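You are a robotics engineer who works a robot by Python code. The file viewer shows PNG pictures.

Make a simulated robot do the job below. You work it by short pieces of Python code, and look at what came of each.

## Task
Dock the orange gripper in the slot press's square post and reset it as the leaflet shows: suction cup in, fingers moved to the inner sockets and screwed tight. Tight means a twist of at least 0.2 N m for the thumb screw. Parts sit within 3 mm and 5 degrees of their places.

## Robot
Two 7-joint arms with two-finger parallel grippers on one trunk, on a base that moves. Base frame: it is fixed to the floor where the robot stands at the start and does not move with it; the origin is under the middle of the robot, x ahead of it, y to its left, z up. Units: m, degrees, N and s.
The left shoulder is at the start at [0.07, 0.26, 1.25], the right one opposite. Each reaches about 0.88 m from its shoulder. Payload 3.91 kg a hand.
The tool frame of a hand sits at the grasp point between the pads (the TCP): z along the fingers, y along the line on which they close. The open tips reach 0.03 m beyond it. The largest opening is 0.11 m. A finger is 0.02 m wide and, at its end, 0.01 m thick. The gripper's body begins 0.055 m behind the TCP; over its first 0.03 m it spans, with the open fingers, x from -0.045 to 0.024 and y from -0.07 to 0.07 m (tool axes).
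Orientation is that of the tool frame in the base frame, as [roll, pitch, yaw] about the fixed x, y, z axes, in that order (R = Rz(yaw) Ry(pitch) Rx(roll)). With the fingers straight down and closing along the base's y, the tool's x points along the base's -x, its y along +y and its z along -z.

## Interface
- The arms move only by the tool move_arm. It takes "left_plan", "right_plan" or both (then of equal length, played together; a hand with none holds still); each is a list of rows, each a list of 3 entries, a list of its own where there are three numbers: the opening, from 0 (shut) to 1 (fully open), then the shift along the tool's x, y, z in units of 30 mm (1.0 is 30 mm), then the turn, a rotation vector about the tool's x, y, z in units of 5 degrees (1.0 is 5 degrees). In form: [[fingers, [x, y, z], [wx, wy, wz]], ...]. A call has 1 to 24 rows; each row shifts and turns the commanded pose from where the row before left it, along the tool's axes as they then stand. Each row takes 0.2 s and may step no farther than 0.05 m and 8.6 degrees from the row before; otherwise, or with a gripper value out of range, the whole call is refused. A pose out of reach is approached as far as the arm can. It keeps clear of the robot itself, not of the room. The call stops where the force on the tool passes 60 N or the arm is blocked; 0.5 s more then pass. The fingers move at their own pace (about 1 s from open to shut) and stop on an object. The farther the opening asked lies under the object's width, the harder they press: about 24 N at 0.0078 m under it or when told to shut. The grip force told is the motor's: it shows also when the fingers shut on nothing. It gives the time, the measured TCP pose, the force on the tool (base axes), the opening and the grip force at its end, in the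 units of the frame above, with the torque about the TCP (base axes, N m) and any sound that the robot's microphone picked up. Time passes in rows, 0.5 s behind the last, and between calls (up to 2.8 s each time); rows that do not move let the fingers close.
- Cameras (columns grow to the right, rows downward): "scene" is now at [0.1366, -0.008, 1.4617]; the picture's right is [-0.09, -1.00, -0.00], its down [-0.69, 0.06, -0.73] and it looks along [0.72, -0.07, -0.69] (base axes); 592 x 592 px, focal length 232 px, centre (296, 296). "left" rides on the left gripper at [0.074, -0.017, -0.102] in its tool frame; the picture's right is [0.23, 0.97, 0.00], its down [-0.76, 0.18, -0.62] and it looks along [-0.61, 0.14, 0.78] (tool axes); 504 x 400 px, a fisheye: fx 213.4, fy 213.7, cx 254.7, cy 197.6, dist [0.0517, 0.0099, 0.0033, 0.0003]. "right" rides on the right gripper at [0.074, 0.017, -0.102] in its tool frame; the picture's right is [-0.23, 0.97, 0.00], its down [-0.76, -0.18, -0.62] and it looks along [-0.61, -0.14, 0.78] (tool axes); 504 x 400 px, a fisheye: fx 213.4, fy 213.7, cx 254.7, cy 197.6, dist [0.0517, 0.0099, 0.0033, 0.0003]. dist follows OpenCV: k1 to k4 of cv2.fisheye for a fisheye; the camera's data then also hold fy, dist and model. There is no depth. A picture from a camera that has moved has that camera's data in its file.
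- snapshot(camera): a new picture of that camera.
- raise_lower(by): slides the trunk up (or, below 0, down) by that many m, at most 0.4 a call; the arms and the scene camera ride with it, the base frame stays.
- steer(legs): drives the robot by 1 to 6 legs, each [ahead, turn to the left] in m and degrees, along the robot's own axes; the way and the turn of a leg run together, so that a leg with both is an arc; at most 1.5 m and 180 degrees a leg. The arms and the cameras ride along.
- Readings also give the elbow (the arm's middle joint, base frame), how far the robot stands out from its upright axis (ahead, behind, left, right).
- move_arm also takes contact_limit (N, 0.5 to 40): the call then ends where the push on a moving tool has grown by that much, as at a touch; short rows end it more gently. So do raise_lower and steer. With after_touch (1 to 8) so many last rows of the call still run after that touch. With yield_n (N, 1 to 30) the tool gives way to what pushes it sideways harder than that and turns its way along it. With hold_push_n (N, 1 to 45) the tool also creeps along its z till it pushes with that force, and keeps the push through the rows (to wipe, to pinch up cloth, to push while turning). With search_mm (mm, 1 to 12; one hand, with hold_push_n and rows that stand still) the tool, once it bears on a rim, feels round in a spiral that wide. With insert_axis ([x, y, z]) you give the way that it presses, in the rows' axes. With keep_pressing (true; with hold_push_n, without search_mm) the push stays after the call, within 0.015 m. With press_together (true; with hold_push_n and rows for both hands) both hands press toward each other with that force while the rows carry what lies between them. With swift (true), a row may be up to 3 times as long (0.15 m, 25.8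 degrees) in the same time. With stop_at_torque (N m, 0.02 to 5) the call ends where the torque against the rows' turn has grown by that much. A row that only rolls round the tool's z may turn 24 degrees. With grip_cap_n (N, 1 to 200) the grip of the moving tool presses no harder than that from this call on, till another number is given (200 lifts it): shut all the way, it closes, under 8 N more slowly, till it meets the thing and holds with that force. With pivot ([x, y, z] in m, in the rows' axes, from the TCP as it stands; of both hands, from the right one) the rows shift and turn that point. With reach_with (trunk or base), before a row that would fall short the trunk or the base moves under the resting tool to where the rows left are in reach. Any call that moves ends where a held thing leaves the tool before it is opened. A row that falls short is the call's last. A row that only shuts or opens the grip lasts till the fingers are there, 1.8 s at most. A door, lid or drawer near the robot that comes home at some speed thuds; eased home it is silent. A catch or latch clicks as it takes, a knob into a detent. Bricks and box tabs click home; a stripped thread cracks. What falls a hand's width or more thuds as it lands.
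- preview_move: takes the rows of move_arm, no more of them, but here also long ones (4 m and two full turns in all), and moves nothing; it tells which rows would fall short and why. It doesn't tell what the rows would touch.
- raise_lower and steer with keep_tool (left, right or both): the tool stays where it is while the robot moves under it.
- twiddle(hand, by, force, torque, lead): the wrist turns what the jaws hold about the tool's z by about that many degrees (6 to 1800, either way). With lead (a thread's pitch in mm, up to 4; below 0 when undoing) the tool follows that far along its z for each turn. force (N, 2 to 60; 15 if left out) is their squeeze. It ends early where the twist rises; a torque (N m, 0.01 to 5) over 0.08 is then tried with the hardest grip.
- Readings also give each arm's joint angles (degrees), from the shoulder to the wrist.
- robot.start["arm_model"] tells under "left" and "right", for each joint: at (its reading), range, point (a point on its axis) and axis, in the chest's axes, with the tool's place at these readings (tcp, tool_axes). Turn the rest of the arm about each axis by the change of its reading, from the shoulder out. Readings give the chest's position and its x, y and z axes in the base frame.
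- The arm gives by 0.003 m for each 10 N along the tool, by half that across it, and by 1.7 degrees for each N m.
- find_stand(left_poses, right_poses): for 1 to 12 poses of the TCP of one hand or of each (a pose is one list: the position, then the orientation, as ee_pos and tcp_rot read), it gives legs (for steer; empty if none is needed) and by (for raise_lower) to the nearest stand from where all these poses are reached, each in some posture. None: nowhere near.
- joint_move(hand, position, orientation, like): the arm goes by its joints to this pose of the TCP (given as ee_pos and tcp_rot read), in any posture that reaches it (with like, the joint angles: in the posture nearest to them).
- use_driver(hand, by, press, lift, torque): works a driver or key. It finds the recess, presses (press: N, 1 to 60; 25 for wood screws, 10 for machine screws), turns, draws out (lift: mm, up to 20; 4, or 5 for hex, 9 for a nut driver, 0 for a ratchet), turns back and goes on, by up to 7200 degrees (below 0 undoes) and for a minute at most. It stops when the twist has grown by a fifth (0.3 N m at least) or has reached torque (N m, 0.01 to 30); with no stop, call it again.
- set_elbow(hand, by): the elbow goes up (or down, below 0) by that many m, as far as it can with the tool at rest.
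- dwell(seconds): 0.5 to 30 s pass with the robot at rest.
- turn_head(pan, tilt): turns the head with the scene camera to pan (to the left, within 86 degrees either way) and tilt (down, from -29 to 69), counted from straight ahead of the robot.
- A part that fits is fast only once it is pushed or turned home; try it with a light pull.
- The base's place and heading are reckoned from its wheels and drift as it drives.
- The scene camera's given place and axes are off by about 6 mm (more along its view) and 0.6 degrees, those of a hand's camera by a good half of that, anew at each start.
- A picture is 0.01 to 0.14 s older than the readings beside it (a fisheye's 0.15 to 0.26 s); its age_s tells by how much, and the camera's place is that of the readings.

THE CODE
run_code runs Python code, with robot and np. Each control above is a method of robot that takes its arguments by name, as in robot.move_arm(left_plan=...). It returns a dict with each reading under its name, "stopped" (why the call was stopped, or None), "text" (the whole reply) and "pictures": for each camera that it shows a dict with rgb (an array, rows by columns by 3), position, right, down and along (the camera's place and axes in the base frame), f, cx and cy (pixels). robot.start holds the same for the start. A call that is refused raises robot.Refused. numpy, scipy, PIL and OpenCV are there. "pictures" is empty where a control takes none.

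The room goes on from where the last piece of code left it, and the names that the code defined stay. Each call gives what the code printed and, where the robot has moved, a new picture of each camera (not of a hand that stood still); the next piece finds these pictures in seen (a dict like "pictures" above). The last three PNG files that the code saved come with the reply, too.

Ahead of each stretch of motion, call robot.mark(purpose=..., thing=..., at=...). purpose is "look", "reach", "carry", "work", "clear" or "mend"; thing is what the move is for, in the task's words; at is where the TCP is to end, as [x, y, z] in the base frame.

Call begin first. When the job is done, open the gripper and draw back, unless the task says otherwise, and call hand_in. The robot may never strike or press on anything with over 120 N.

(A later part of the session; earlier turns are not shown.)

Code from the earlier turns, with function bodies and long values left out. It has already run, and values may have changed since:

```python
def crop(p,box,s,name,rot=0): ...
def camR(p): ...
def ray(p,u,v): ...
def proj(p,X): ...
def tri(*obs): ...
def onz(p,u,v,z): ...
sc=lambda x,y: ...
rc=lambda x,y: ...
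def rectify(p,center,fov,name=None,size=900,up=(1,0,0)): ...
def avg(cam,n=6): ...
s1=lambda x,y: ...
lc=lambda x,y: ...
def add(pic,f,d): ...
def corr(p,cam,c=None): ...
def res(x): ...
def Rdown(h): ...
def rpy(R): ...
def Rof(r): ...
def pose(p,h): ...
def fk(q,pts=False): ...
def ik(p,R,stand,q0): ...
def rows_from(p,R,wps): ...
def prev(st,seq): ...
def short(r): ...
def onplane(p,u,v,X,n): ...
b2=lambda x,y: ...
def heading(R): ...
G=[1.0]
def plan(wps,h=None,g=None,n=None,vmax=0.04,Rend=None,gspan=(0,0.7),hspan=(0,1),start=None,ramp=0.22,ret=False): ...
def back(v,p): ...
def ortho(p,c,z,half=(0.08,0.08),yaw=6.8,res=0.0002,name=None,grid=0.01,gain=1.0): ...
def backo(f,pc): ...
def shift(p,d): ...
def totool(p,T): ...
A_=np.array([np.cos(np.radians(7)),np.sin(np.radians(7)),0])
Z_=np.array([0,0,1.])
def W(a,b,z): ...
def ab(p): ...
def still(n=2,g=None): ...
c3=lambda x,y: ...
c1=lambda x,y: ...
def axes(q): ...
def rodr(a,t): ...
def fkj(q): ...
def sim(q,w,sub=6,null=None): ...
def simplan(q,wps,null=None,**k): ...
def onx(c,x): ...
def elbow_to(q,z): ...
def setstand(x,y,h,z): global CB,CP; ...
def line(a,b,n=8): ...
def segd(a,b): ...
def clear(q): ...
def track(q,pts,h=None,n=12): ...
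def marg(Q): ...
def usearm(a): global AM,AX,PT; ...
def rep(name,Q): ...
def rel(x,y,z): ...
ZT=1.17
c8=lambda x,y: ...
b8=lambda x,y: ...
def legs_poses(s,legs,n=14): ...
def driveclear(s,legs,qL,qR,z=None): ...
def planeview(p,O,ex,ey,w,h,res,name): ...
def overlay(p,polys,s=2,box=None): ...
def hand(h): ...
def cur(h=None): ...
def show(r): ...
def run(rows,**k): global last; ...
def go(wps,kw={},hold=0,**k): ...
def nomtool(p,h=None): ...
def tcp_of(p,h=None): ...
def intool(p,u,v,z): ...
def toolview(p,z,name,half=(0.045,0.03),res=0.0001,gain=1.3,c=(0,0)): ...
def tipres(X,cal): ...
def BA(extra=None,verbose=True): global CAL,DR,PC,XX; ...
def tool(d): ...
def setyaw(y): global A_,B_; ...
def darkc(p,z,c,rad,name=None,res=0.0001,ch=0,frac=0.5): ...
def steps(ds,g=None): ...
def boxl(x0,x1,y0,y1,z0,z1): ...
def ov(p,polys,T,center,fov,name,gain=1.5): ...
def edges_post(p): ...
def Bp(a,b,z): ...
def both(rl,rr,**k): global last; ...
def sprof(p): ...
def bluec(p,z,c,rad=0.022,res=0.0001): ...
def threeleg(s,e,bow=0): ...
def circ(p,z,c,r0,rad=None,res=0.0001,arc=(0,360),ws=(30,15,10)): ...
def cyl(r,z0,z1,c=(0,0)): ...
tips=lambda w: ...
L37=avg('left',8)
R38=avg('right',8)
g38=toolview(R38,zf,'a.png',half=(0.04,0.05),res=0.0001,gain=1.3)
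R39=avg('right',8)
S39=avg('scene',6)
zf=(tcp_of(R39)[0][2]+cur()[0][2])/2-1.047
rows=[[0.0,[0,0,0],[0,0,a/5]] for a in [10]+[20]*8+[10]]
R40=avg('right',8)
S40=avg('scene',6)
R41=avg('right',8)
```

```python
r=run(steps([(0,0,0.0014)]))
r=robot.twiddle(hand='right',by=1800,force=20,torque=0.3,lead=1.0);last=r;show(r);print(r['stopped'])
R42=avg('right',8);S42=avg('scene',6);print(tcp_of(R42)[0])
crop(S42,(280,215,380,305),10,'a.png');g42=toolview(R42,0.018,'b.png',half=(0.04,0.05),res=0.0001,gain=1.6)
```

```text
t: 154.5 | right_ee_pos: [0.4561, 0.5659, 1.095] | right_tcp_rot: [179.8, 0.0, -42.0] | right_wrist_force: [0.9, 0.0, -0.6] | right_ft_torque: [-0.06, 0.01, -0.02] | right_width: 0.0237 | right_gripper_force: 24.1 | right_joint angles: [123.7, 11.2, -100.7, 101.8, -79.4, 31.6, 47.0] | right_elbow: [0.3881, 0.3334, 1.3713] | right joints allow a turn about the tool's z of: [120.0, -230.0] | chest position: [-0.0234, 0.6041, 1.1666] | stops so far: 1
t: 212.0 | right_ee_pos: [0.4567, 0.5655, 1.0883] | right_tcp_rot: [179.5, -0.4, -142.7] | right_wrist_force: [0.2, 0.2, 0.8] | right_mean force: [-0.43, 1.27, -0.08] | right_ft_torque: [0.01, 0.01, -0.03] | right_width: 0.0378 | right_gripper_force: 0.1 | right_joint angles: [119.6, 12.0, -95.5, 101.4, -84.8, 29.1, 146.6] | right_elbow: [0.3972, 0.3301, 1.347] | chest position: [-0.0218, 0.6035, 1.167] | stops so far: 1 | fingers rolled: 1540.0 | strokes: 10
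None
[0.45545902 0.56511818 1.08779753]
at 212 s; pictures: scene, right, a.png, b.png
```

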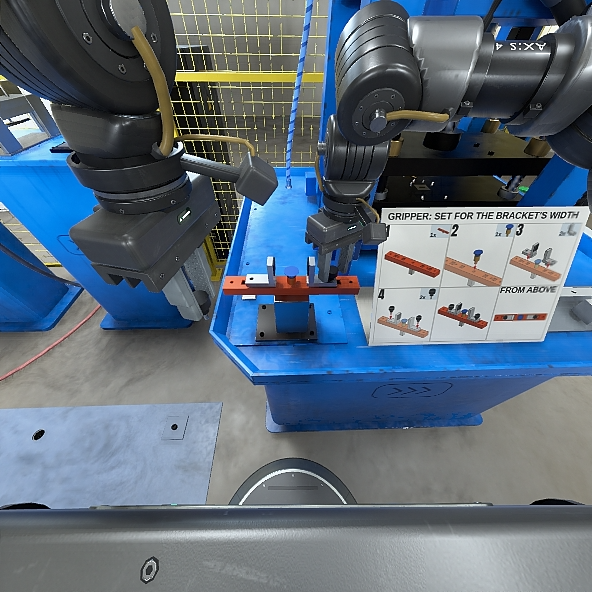

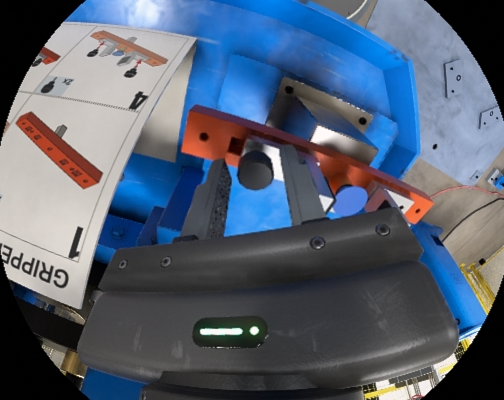

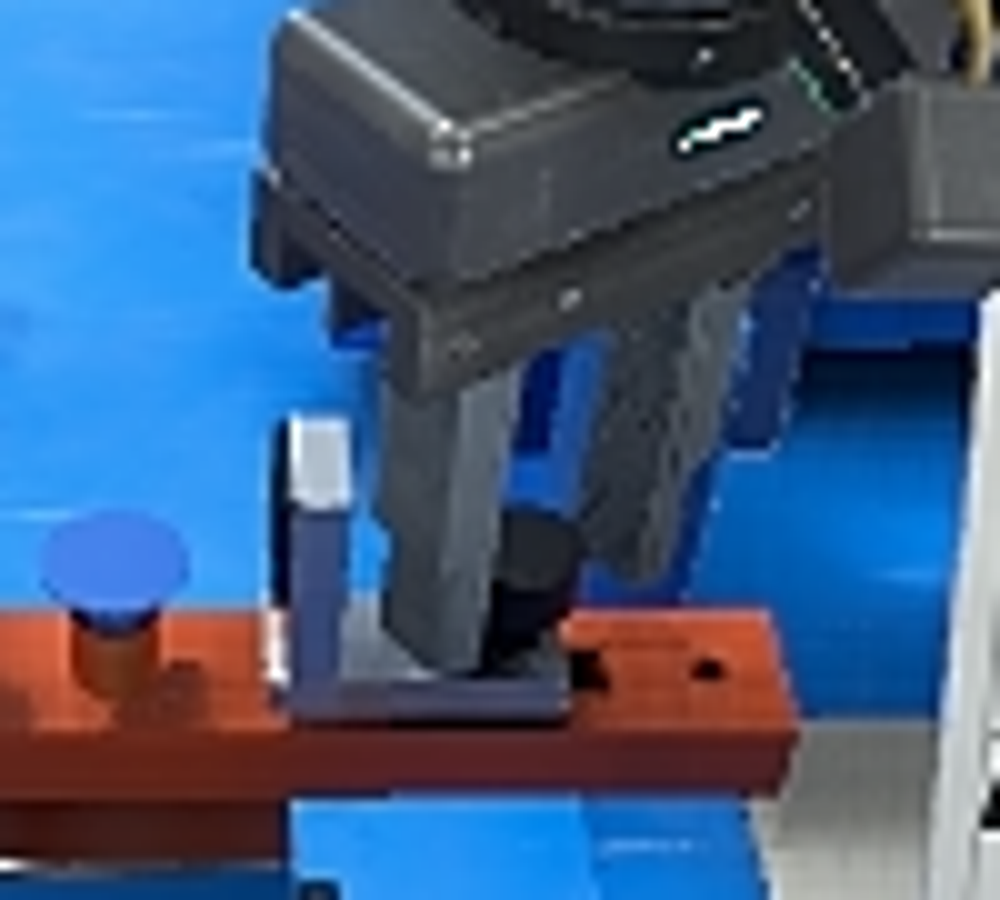

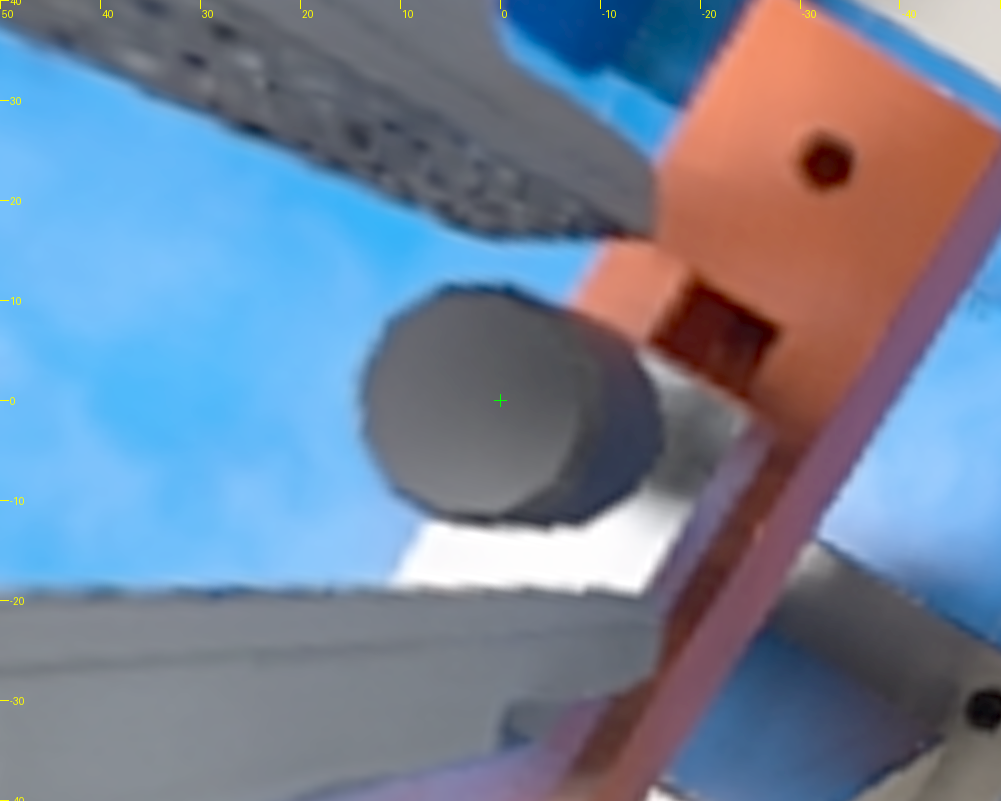

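```python
print([k for k in r.keys()])
r=robot.twiddle(hand='right',by=900,force=20,torque=0.3,lead=1.0);last=r;show(r);print(r['stopped'])
R43=avg('right',8);S43=avg('scene',6);print(tcp_of(R43)[0])
crop(S43,(280,215,380,305),10,'a.png');g43=toolview(R43,0.018,'b.png',half=(0.04,0.05),res=0.0001,gain=1.6)
```

```text
['stopped', 'text', 't', 'left_ee_pos', 'left_tcp_rot', 'left_wrist_force', 'left_mean force', 'left_ft_torque', 'left_width', 'left_gripper_force', 'left_joint angles', 'left_elbow', 'right_ee_pos', 'right_tcp_rot', 'right_wrist_force', 'right_mean force', 'right_ft_torque', 'right_width', 'right_gripper_force', 'right_joint angles', 'right_elbow', 'trunk travel left (down, up)', 'robot x, y, heading', 'stands out', 'chest position', 'chest axes', 'head pan, tilt', 'stops so far', 'fingers rolled', 'strokes', 'pictures']
t: 231.0 | right_ee_pos: [0.4555, 0.5654, 1.0887] | right_tcp_rot: [-179.9, 0.6, -6.4] | right_wrist_force: [0.3, -0.6, -1.3] | right_mean force: [0.72, 0.2, 0.43] | right_ft_torque: [-0.01, -0.02, 0.01] | right_width: 0.0377 | right_gripper_force: 0.1 | right_joint angles: [121.5, 11.6, -98.4, 101.8, -81.7, 30.4, 11.2] | right_elbow: [0.3898, 0.3283, 1.361] | chest position: [-0.0219, 0.6038, 1.167] | stops so far: 1 | fingers rolled: 104.0 | strokes: 4 | stopped: the twist at the wrist rose to the torque asked for
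the twist at the wrist rose to the torque asked for
[0.45582787 0.56663448 1.08779418]
at 231 s; pictures: scene, right, a.png, b.png
```

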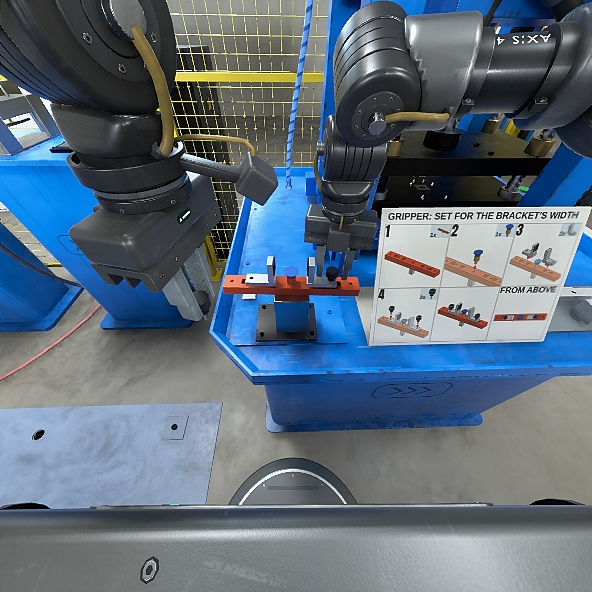

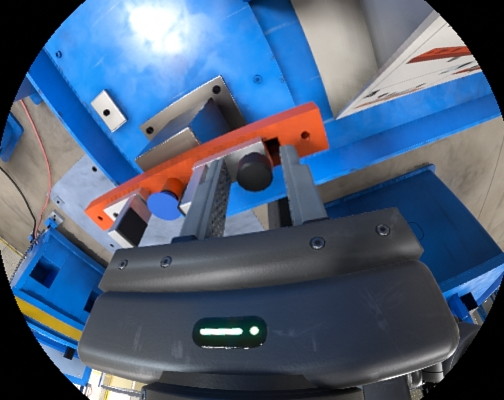

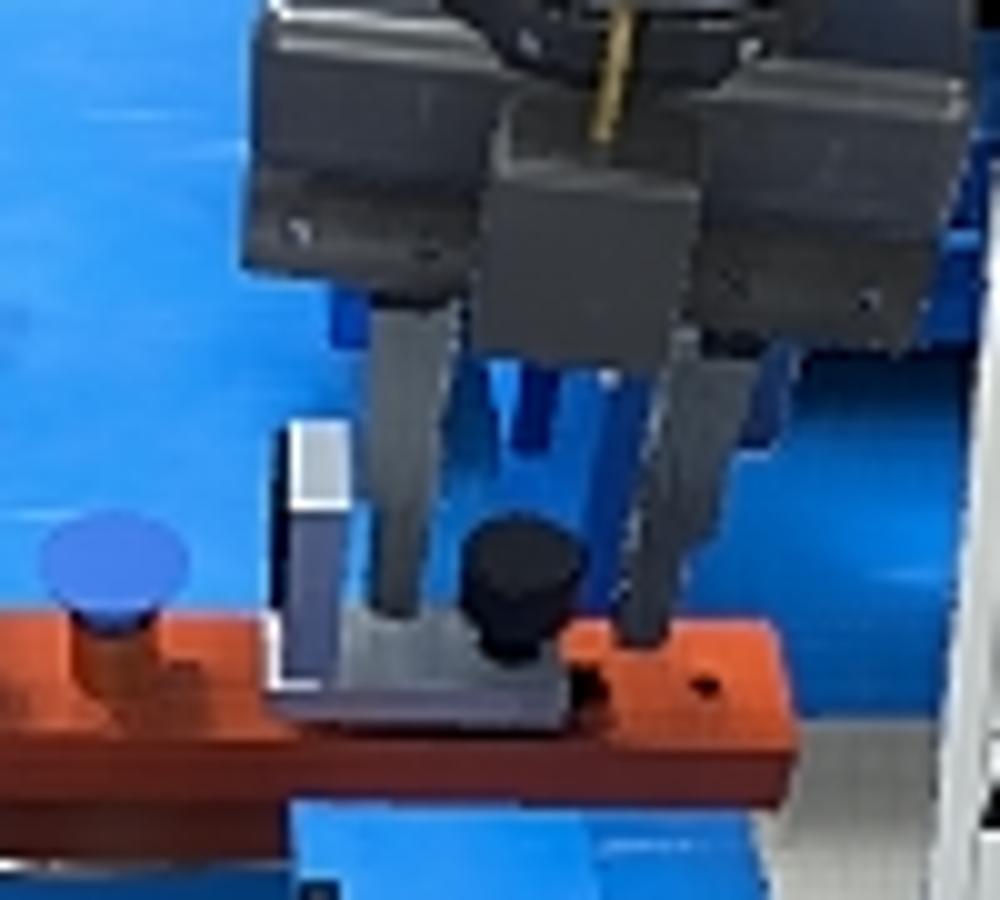

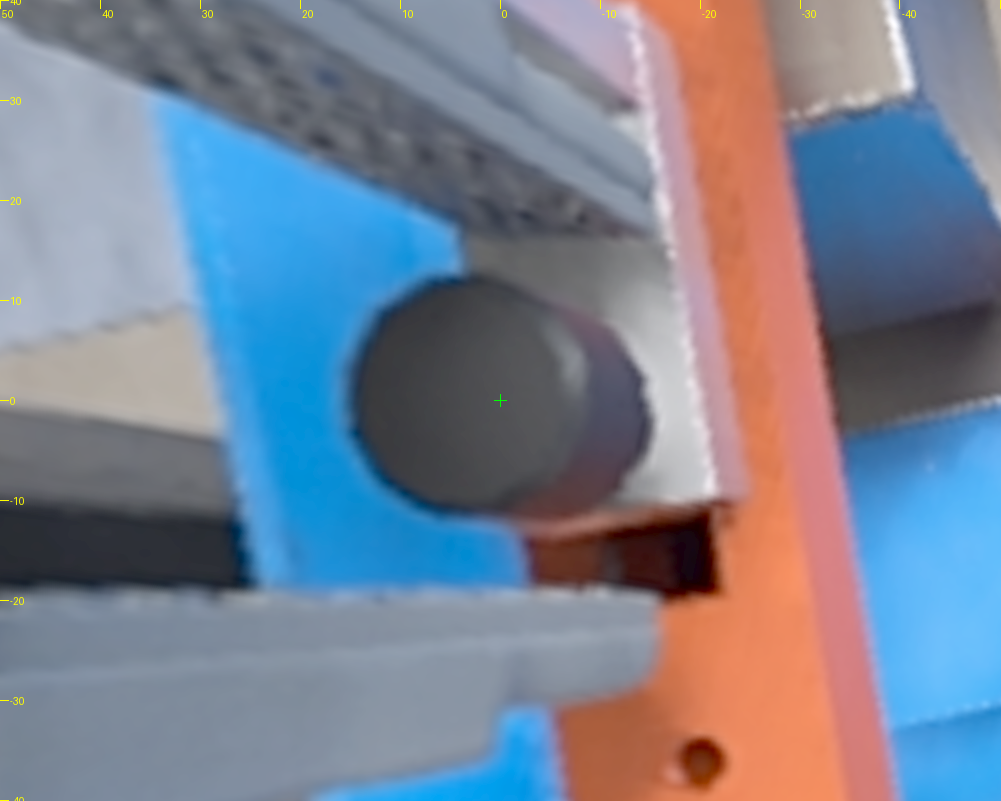

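```python
S43c=corr(S43,'scene');print(sprof(S43))
YB=3.6;setyaw(YB)
setstand(-0.023,0.604,4.6,ZT);cpR=rel(0.31,-0.16,ZT+0.03);cpL=rel(0.31,0.11,ZT+0.02)
hand('right');G[0]=0.0377/0.11;p,R=cur()
r1,w1=plan([p+[0,-0.002,0.03]],n=3,ret=True,ramp=0.3)
rr=r1+plan([p+[-0.015,-0.02,0.065],cpR],start=w1[-1][1:],h=95,n=15,ramp=0.18)
hand('left');rl=still(7)+plan([Bp(-0.03,0.088,0.115),Bp(0,0.0795,0.085)],h=-10,n=14,ramp=0.2)+still(3)
robot.mark(purpose="carry",thing="left thumb screw",at=[float(v) for v in Bp(0,0.0795,0.057)])
r=both(rl,rr)
L44=avg('left',8);S44=avg('scene',6);R44=avg('right',6);zf=(tcp_of(L44)[0][2]+cur()[0][2])/2-1.047;print(zf)
g44=toolview(L44,zf,'a.png',half=(0.05,0.05),res=0.0001,gain=1.3)
_=toolview(L37,0.057,'b.png',half=(0.02,0.025),res=0.00005,gain=1.3)
crop(S44,(215,220,375,320),7,'c.png')
```

```text
[(np.float64(-123.3), np.float64(-5.2), 558), (np.float64(-112.1), np.float64(9.1), 1616), (np.float64(-68.8), np.float64(-0.8), 36293), (np.float64(-8.1), np.float64(-1.3), 8927), (np.float64(48.0), np.float64(-3.8), 16271), (np.float64(80.7), np.float64(10.9), 408), (np.float64(95.8), np.float64(2.8), 1913), (np.float64(119.7), np.float64(3.2), 334), (np.float64(139.2), np.float64(-1.3), 1017)]
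t: 235.9 | left_ee_pos: [0.4432, 0.7278, 1.1232] | left_tcp_rot: [-179.8, -0.1, -10.3] | left_wrist_force: [0.1, 0.0, -0.1] | left_mean force: [0.33, 0.19, -0.19] | left_ft_torque: [0.02, 0.02, -0.02] | left_width: 0.0237 | left_gripper_force: 23.9 | left_joint angles: [133.3, 11.0, -110.7, 102.5, -69.5, 38.8, -14.2] | left_elbow: [0.3055, 0.9347, 1.417] | right_ee_pos: [0.299, 0.4701, 1.2008] | right_tcp_rot: [179.7, 0.2, 94.9] | right_wrist_force: [0.0, 0.7, 0.5] | right_mean force: [0.43, 0.06, 0.14] | right_ft_torque: [0.0, -0.03, 0.0] | right_width: 0.0377 | right_gripper_force: 0.0 | right_joint angles: [154.3, 28.0, -101.9, 131.8, -61.0, 53.9, -67.9] | right_elbow: [0.2369, 0.2139, 1.4765] | left joints allow a turn about the tool's z of: [170.0, -190.0] | right joints allow a turn about the tool's z of: [240.0, -100.0] | robot x, y, heading: [-0.0204, 0.604, 4.5] | stands out: [0.574, 0.284, 0.368, 0.479] | chest position: [-0.022, 0.6038, 1.167] | stops so far: 1
0.07582949381235848
at 236 s; pictures: scene, right, left, a.png, b.png, c.png
```

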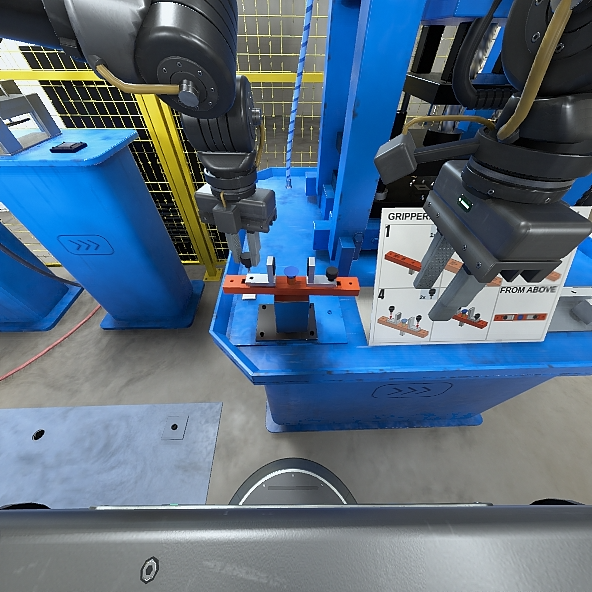

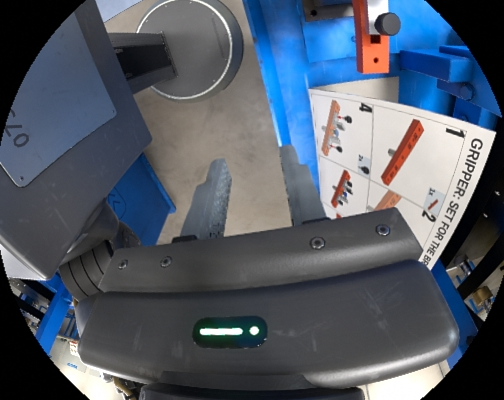

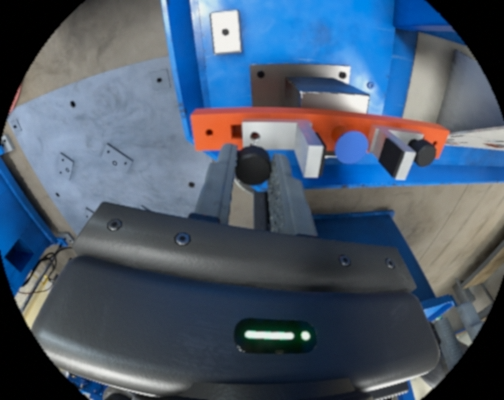

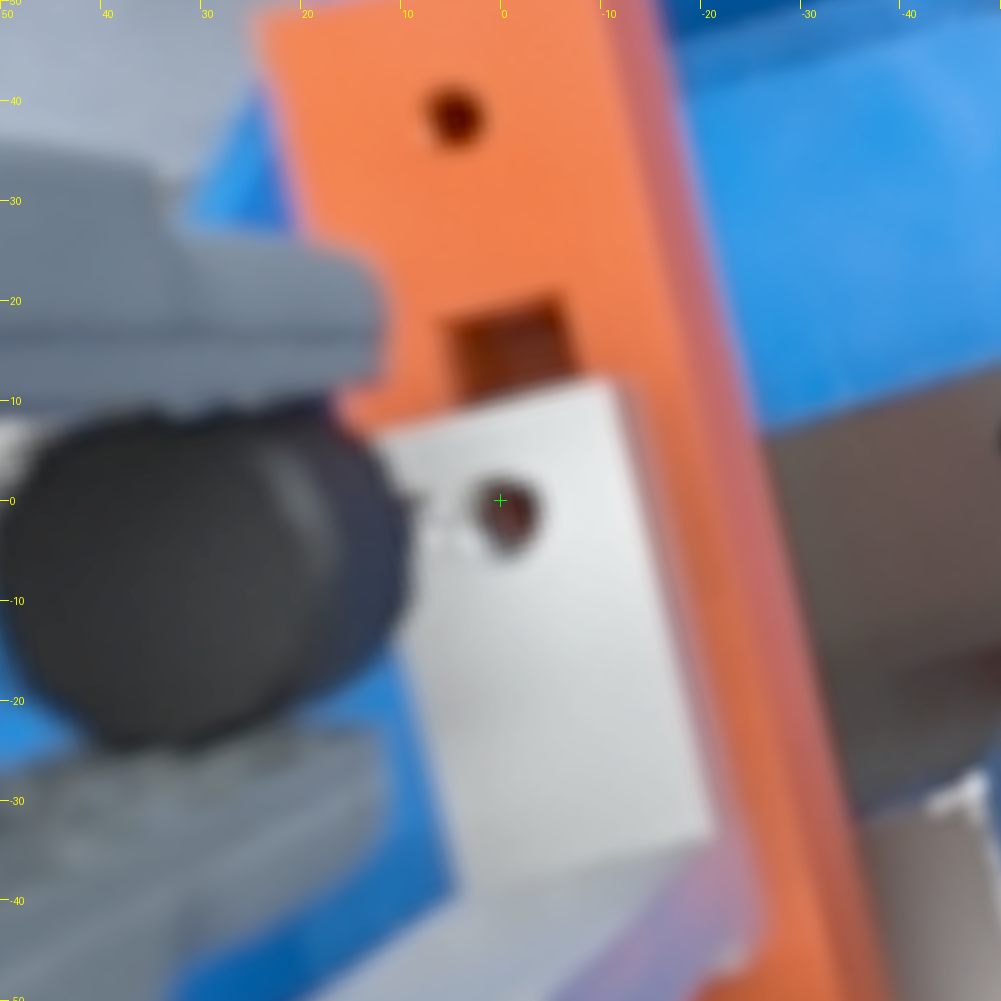

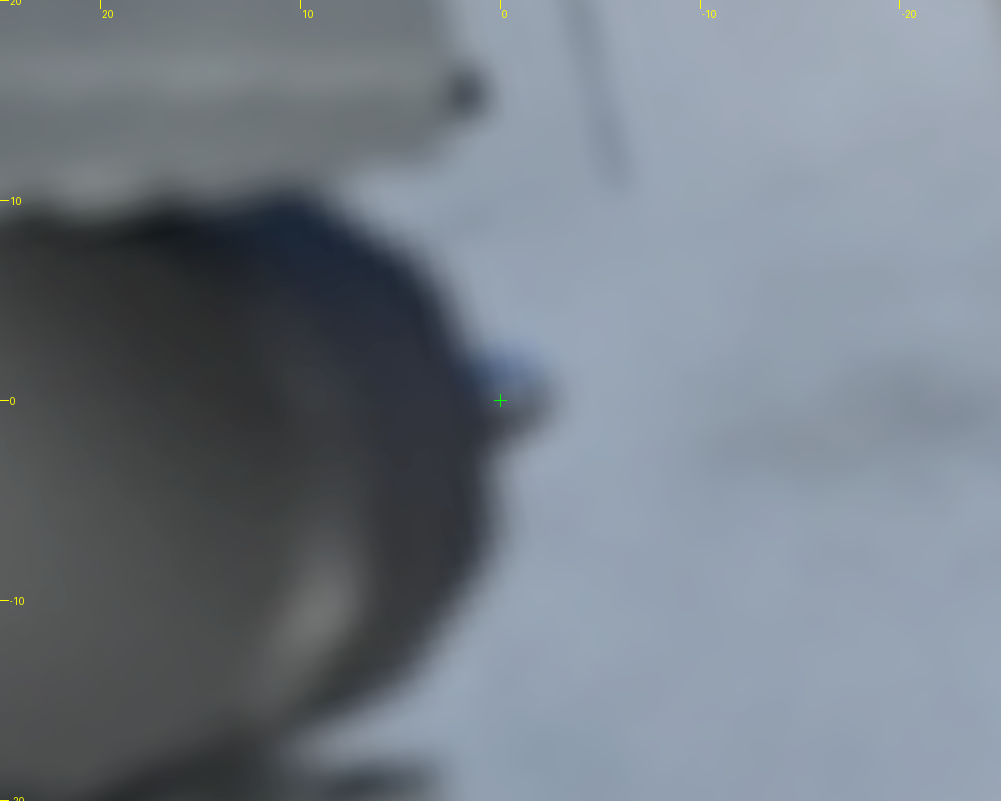

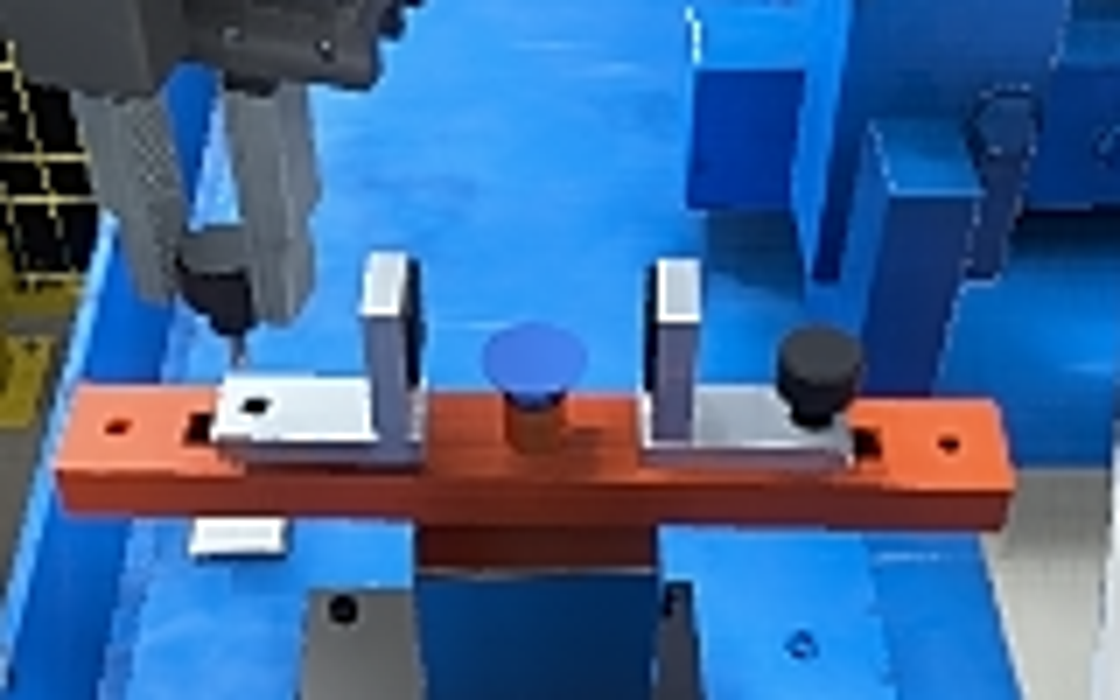

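```python
c44=bluec(L44,zf-0.0215,(0.018,0.079));print(c44)
r=run(steps([(0.0001,0.0009,0.005)]*2+[(0,0,0.005)]+[(0,0,0.003)]*8),contact_limit=5)
L45=avg('left',8);S45=avg('scene',6)
crop(S45,(215,220,315,310),10,'a.png');zf=(tcp_of(L45)[0][2]+cur()[0][2])/2-1.047
g45=toolview(L45,zf,'b.png',half=(0.05,0.05),res=0.0001,gain=1.3);print(zf,bluec(L45,zf-0.0215,(0.018,0.077)))
```

```text
[0.02025 0.07967 0.03074]
t: 238.2 | left_ee_pos: [0.443, 0.7251, 1.0965] | left_tcp_rot: [-179.8, 0.1, -9.8] | left_wrist_force: [0.1, -0.3, 0.8] | left_ft_torque: [0.0, 0.12, 0.05] | left_width: 0.0237 | left_gripper_force: 23.8 | left_joint angles: [130.2, 11.1, -110.6, 104.4, -68.3, 35.3, -11.6] | left_elbow: [0.3161, 0.9373, 1.3992] | left joints allow a turn about the tool's z of: [170.0, -180.0] | chest position: [-0.0219, 0.6037, 1.167] | stops so far: 1 | stopped in row 9 (left hand): the force on the tool changed by as much as was asked; the commanded pose now lies on the row's line, as far along as the tool got
0.049207345621284704 [0.0191  0.07835 0.0309 ]
at 238 s; pictures: scene, left, a.png, b.png
```

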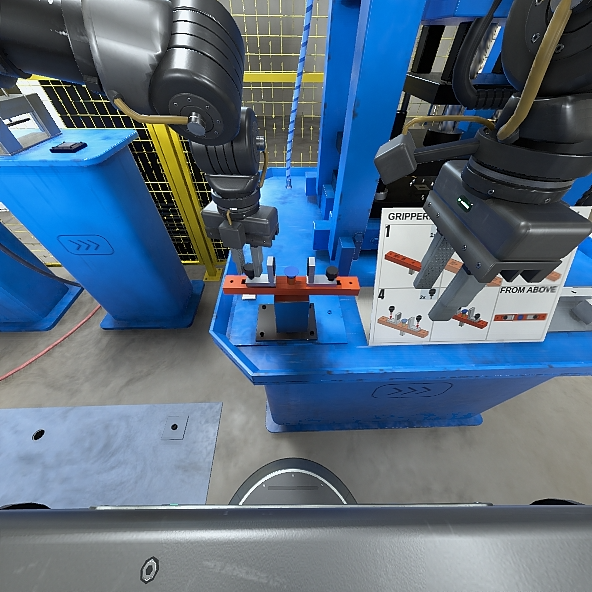

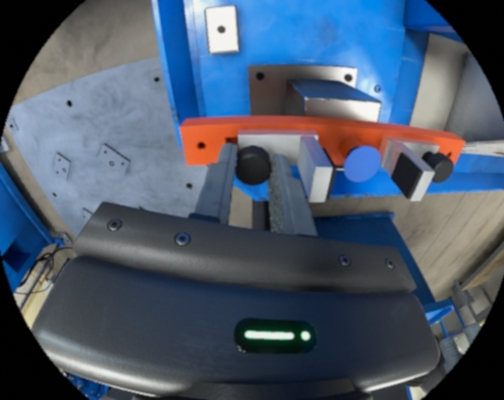

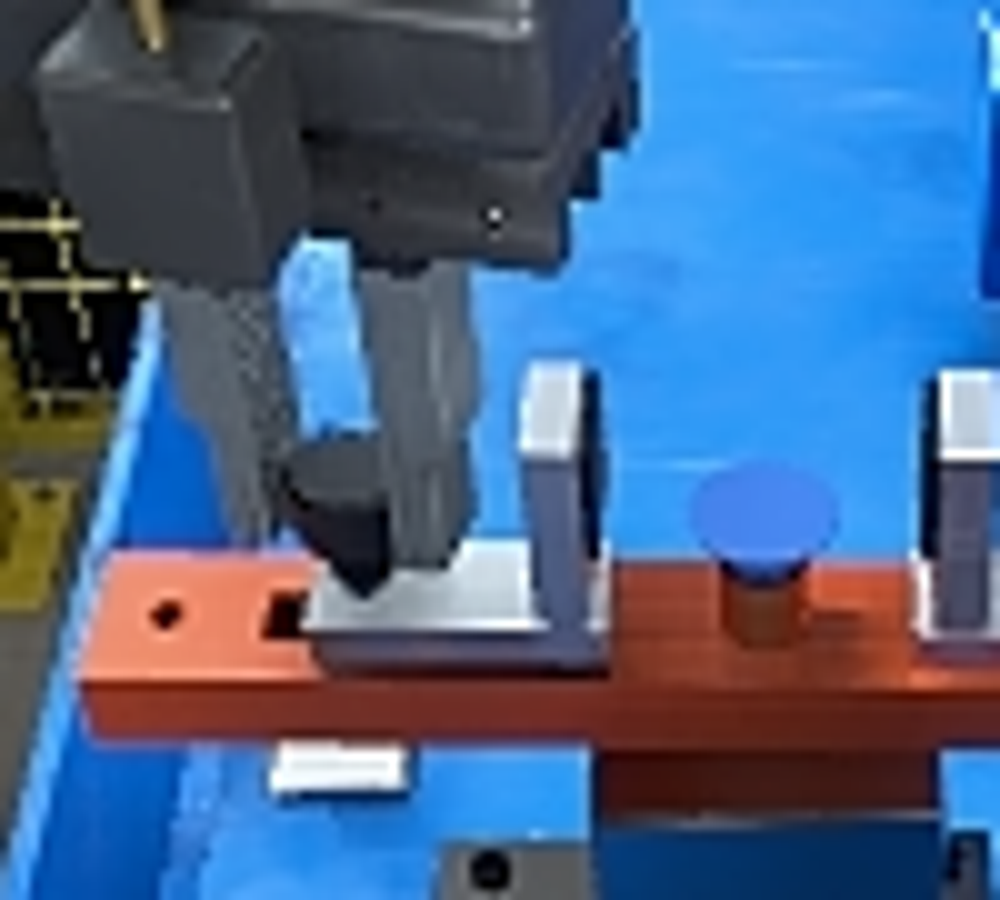

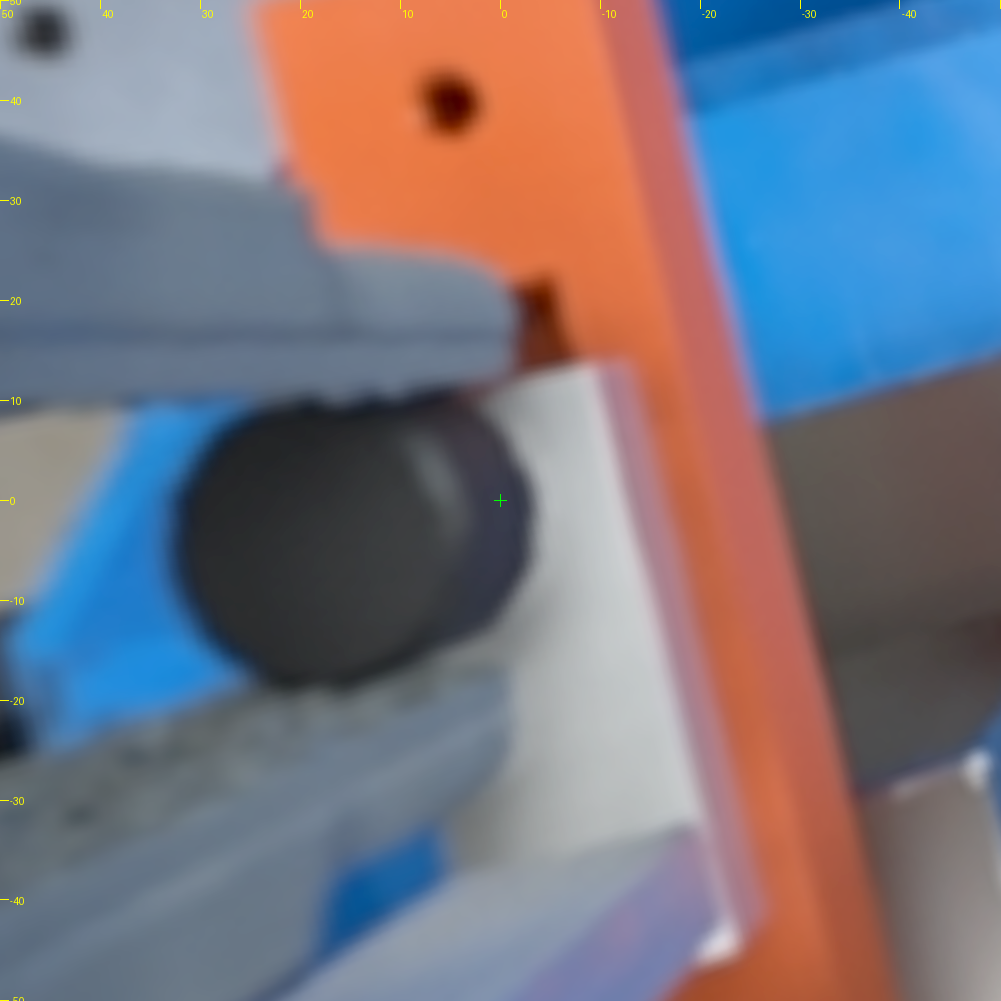

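```python
robot.mark(purpose="work",thing="left thumb screw",at=[float(v) for v in Bp(0,0.0795,0.051)])
rows=[[0.0,[0,0,0],[0,0,a/5]] for a in [10]+[19]*7+[10]]
print(robot.preview_move(left_plan=rows)['text'])
r=run(rows+still(2),hold_push_n=4,stop_at_torque=0.15)
r=run(steps([(0,0,-0.0014),(0,0,-0.001)])+still(4))
L46=avg('left',8);S46=avg('scene',6)
crop(S46,(215,220,315,310),10,'a.png');g46=toolview(L46,0.018,'b.png',half=(0.04,0.05),res=0.0001,gain=1.5)
```

```text
every row is in reach
t: 240.6 | left_ee_pos: [0.443, 0.7249, 1.096] | left_tcp_rot: [180.0, 0.2, -163.2] | left_wrist_force: [-1.1, 0.3, 4.0] | left_mean force: [0.13, 0.86, 3.32] | left_ft_torque: [0.0, -0.01, 0.05] | left_width: 0.0237 | left_gripper_force: 23.8 | left_joint angles: [138.2, 7.8, -123.7, 106.3, -51.8, 38.9, -160.5] | left_elbow: [0.2888, 0.9157, 1.4391] | left joints allow a turn about the tool's z of: [10.0, -340.0] | chest position: [-0.0221, 0.6037, 1.167] | stops so far: 1
t: 241.8 | left_ee_pos: [0.443, 0.7249, 1.096] | left_tcp_rot: [180.0, 0.1, -163.1] | left_wrist_force: [-2.1, -0.2, 0.0] | left_mean force: [-0.05, 0.06, 0.3] | left_ft_torque: [0.0, -0.01, -0.05] | left_width: 0.0237 | left_gripper_force: 24.1 | left_joint angles: [138.2, 7.8, -123.6, 106.3, -51.8, 38.9, -160.3] | left_elbow: [0.2888, 0.9157, 1.4391] | left joints allow a turn about the tool's z of: [10.0, -340.0] | chest position: [-0.022, 0.6037, 1.167] | stops so far: 1
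at 242 s; pictures: scene, left, a.png, b.png
```

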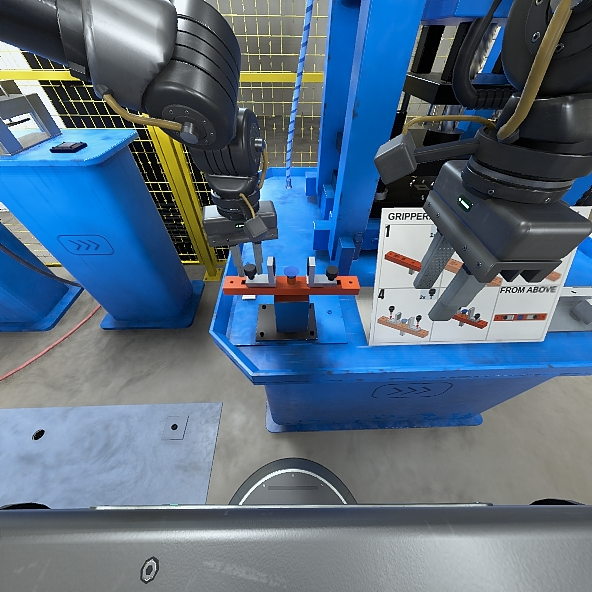

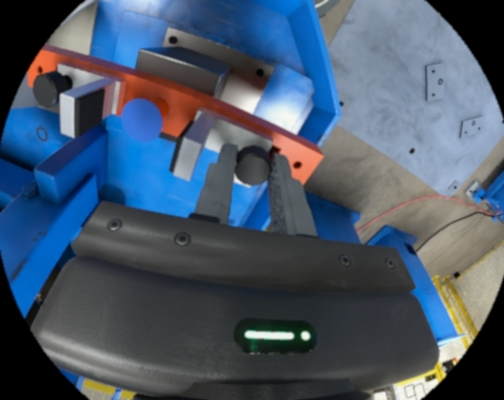

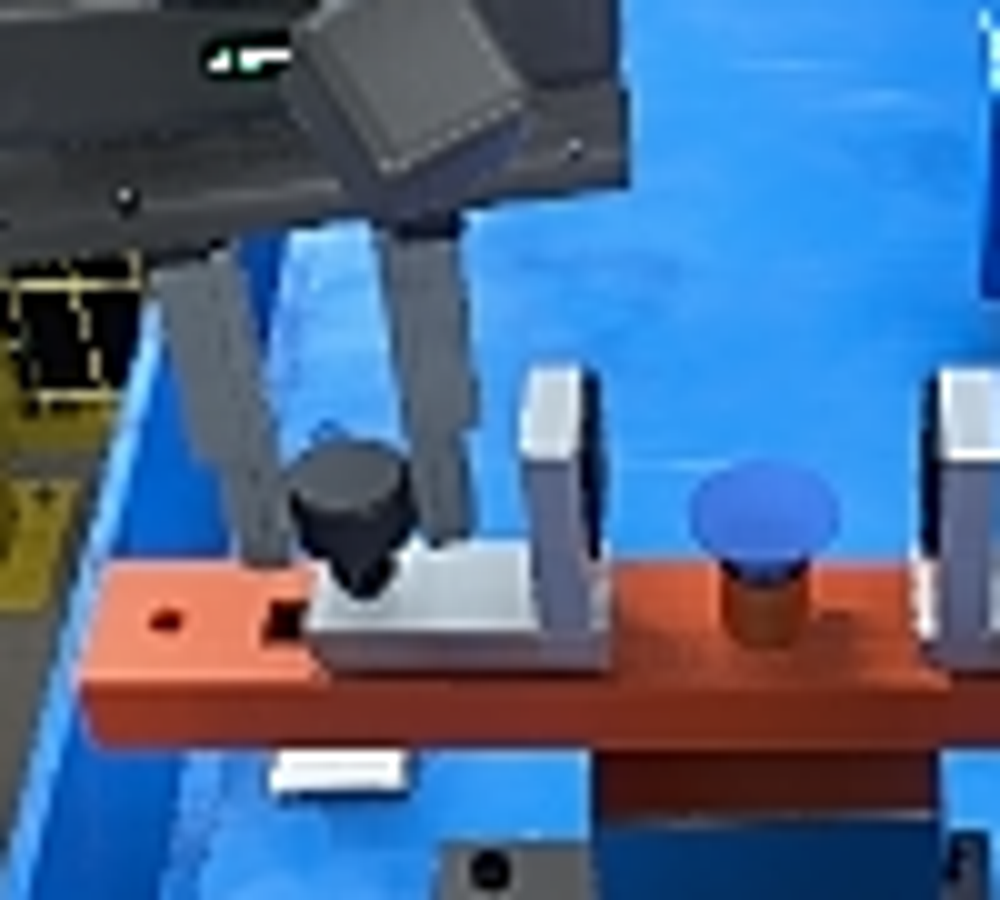

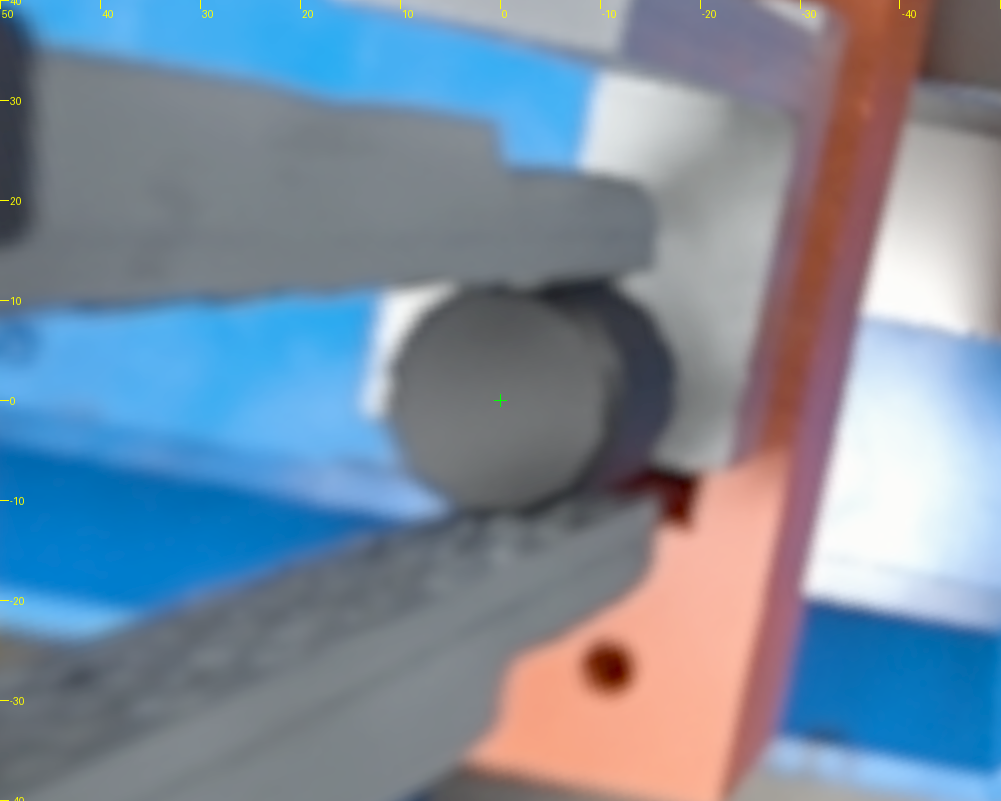

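```python
r=run(steps([(0,0,-0.0013)])+still(4))
L47=avg('left',8)
for p in(L46,L47): print(darkc(p,0.058,(-0.0105,0.041),0.006))
```

```text
t: 242.9 | left_ee_pos: [0.4434, 0.7247, 1.0966] | left_tcp_rot: [179.7, 0.1, -163.1] | left_wrist_force: [-0.4, -1.3, -4.2] | left_mean force: [-0.18, -0.9, -3.73] | left_ft_torque: [0.11, -0.06, -0.01] | left_width: 0.0237 | left_gripper_force: 23.6 | left_joint angles: [138.3, 7.7, -123.7, 106.2, -52.0, 39.1, -160.4] | left_elbow: [0.2908, 0.9163, 1.4373] | left joints allow a turn about the tool's z of: [10.0, -340.0] | chest position: [-0.0216, 0.6036, 1.167] | stops so far: 1
(array([-0.00944,  0.04129,  0.058  ]), array([0.0069, 0.0069]))
(array([-0.00937,  0.04139,  0.058  ]), array([0.0065, 0.0067]))
at 243 s; pictures: scene
```

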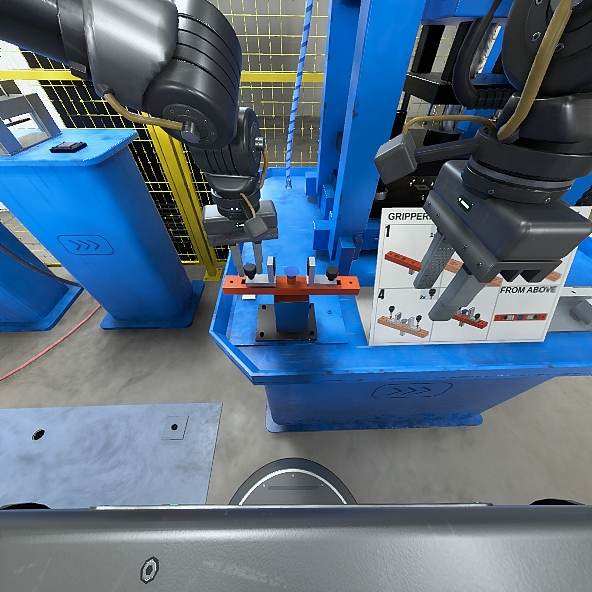

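```python
p,R=cur();d=R.T@(-0.0028*A_-0.0013*Z_)
r=run(steps([d/2,d/2]))
r=robot.twiddle(hand='left',by=1800,force=20,torque=0.3,lead=1.0);last=r;show(r);print(r['stopped'])
L48=avg('left',8);S48=avg('scene',6);print(tcp_of(L48)[0])
crop(S48,(215,220,375,320),7,'a.png');g48=toolview(L48,0.018,'b.png',half=(0.04,0.05),res=0.0001,gain=1.5)
```

```text
t: 243.7 | left_ee_pos: [0.4407, 0.7256, 1.0955] | left_tcp_rot: [179.9, 0.1, -163.0] | left_wrist_force: [1.3, 1.6, -1.7] | left_ft_torque: [0.03, -0.02, 0.01] | left_width: 0.0237 | left_gripper_force: 24.0 | left_joint angles: [138.3, 8.0, -123.4, 106.8, -51.9, 38.7, -159.8] | left_elbow: [0.2895, 0.917, 1.4379] | left joints allow a turn about the tool's z of: [10.0, -340.0] | chest position: [-0.0217, 0.6039, 1.167] | stops so far: 1
t: 304.9 | left_ee_pos: [0.4388, 0.7261, 1.0909] | left_tcp_rot: [-179.2, 0.5, -154.0] | left_wrist_force: [0.6, 1.2, 0.1] | left_mean force: [0.32, 0.57, 0.33] | left_ft_torque: [0.02, 0.02, -0.04] | left_width: 0.0376 | left_gripper_force: 0.0 | left_joint angles: [124.3, 13.3, -101.7, 105.5, -76.8, 30.4, -156.1] | left_elbow: [0.3318, 0.9512, 1.3739] | chest position: [-0.0225, 0.6033, 1.1674] | stops so far: 1 | fingers rolled: 1610.0 | strokes: 10
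None
[0.43729118 0.72633922 1.09139538]
at 305 s; pictures: scene, left, a.png, b.png
```

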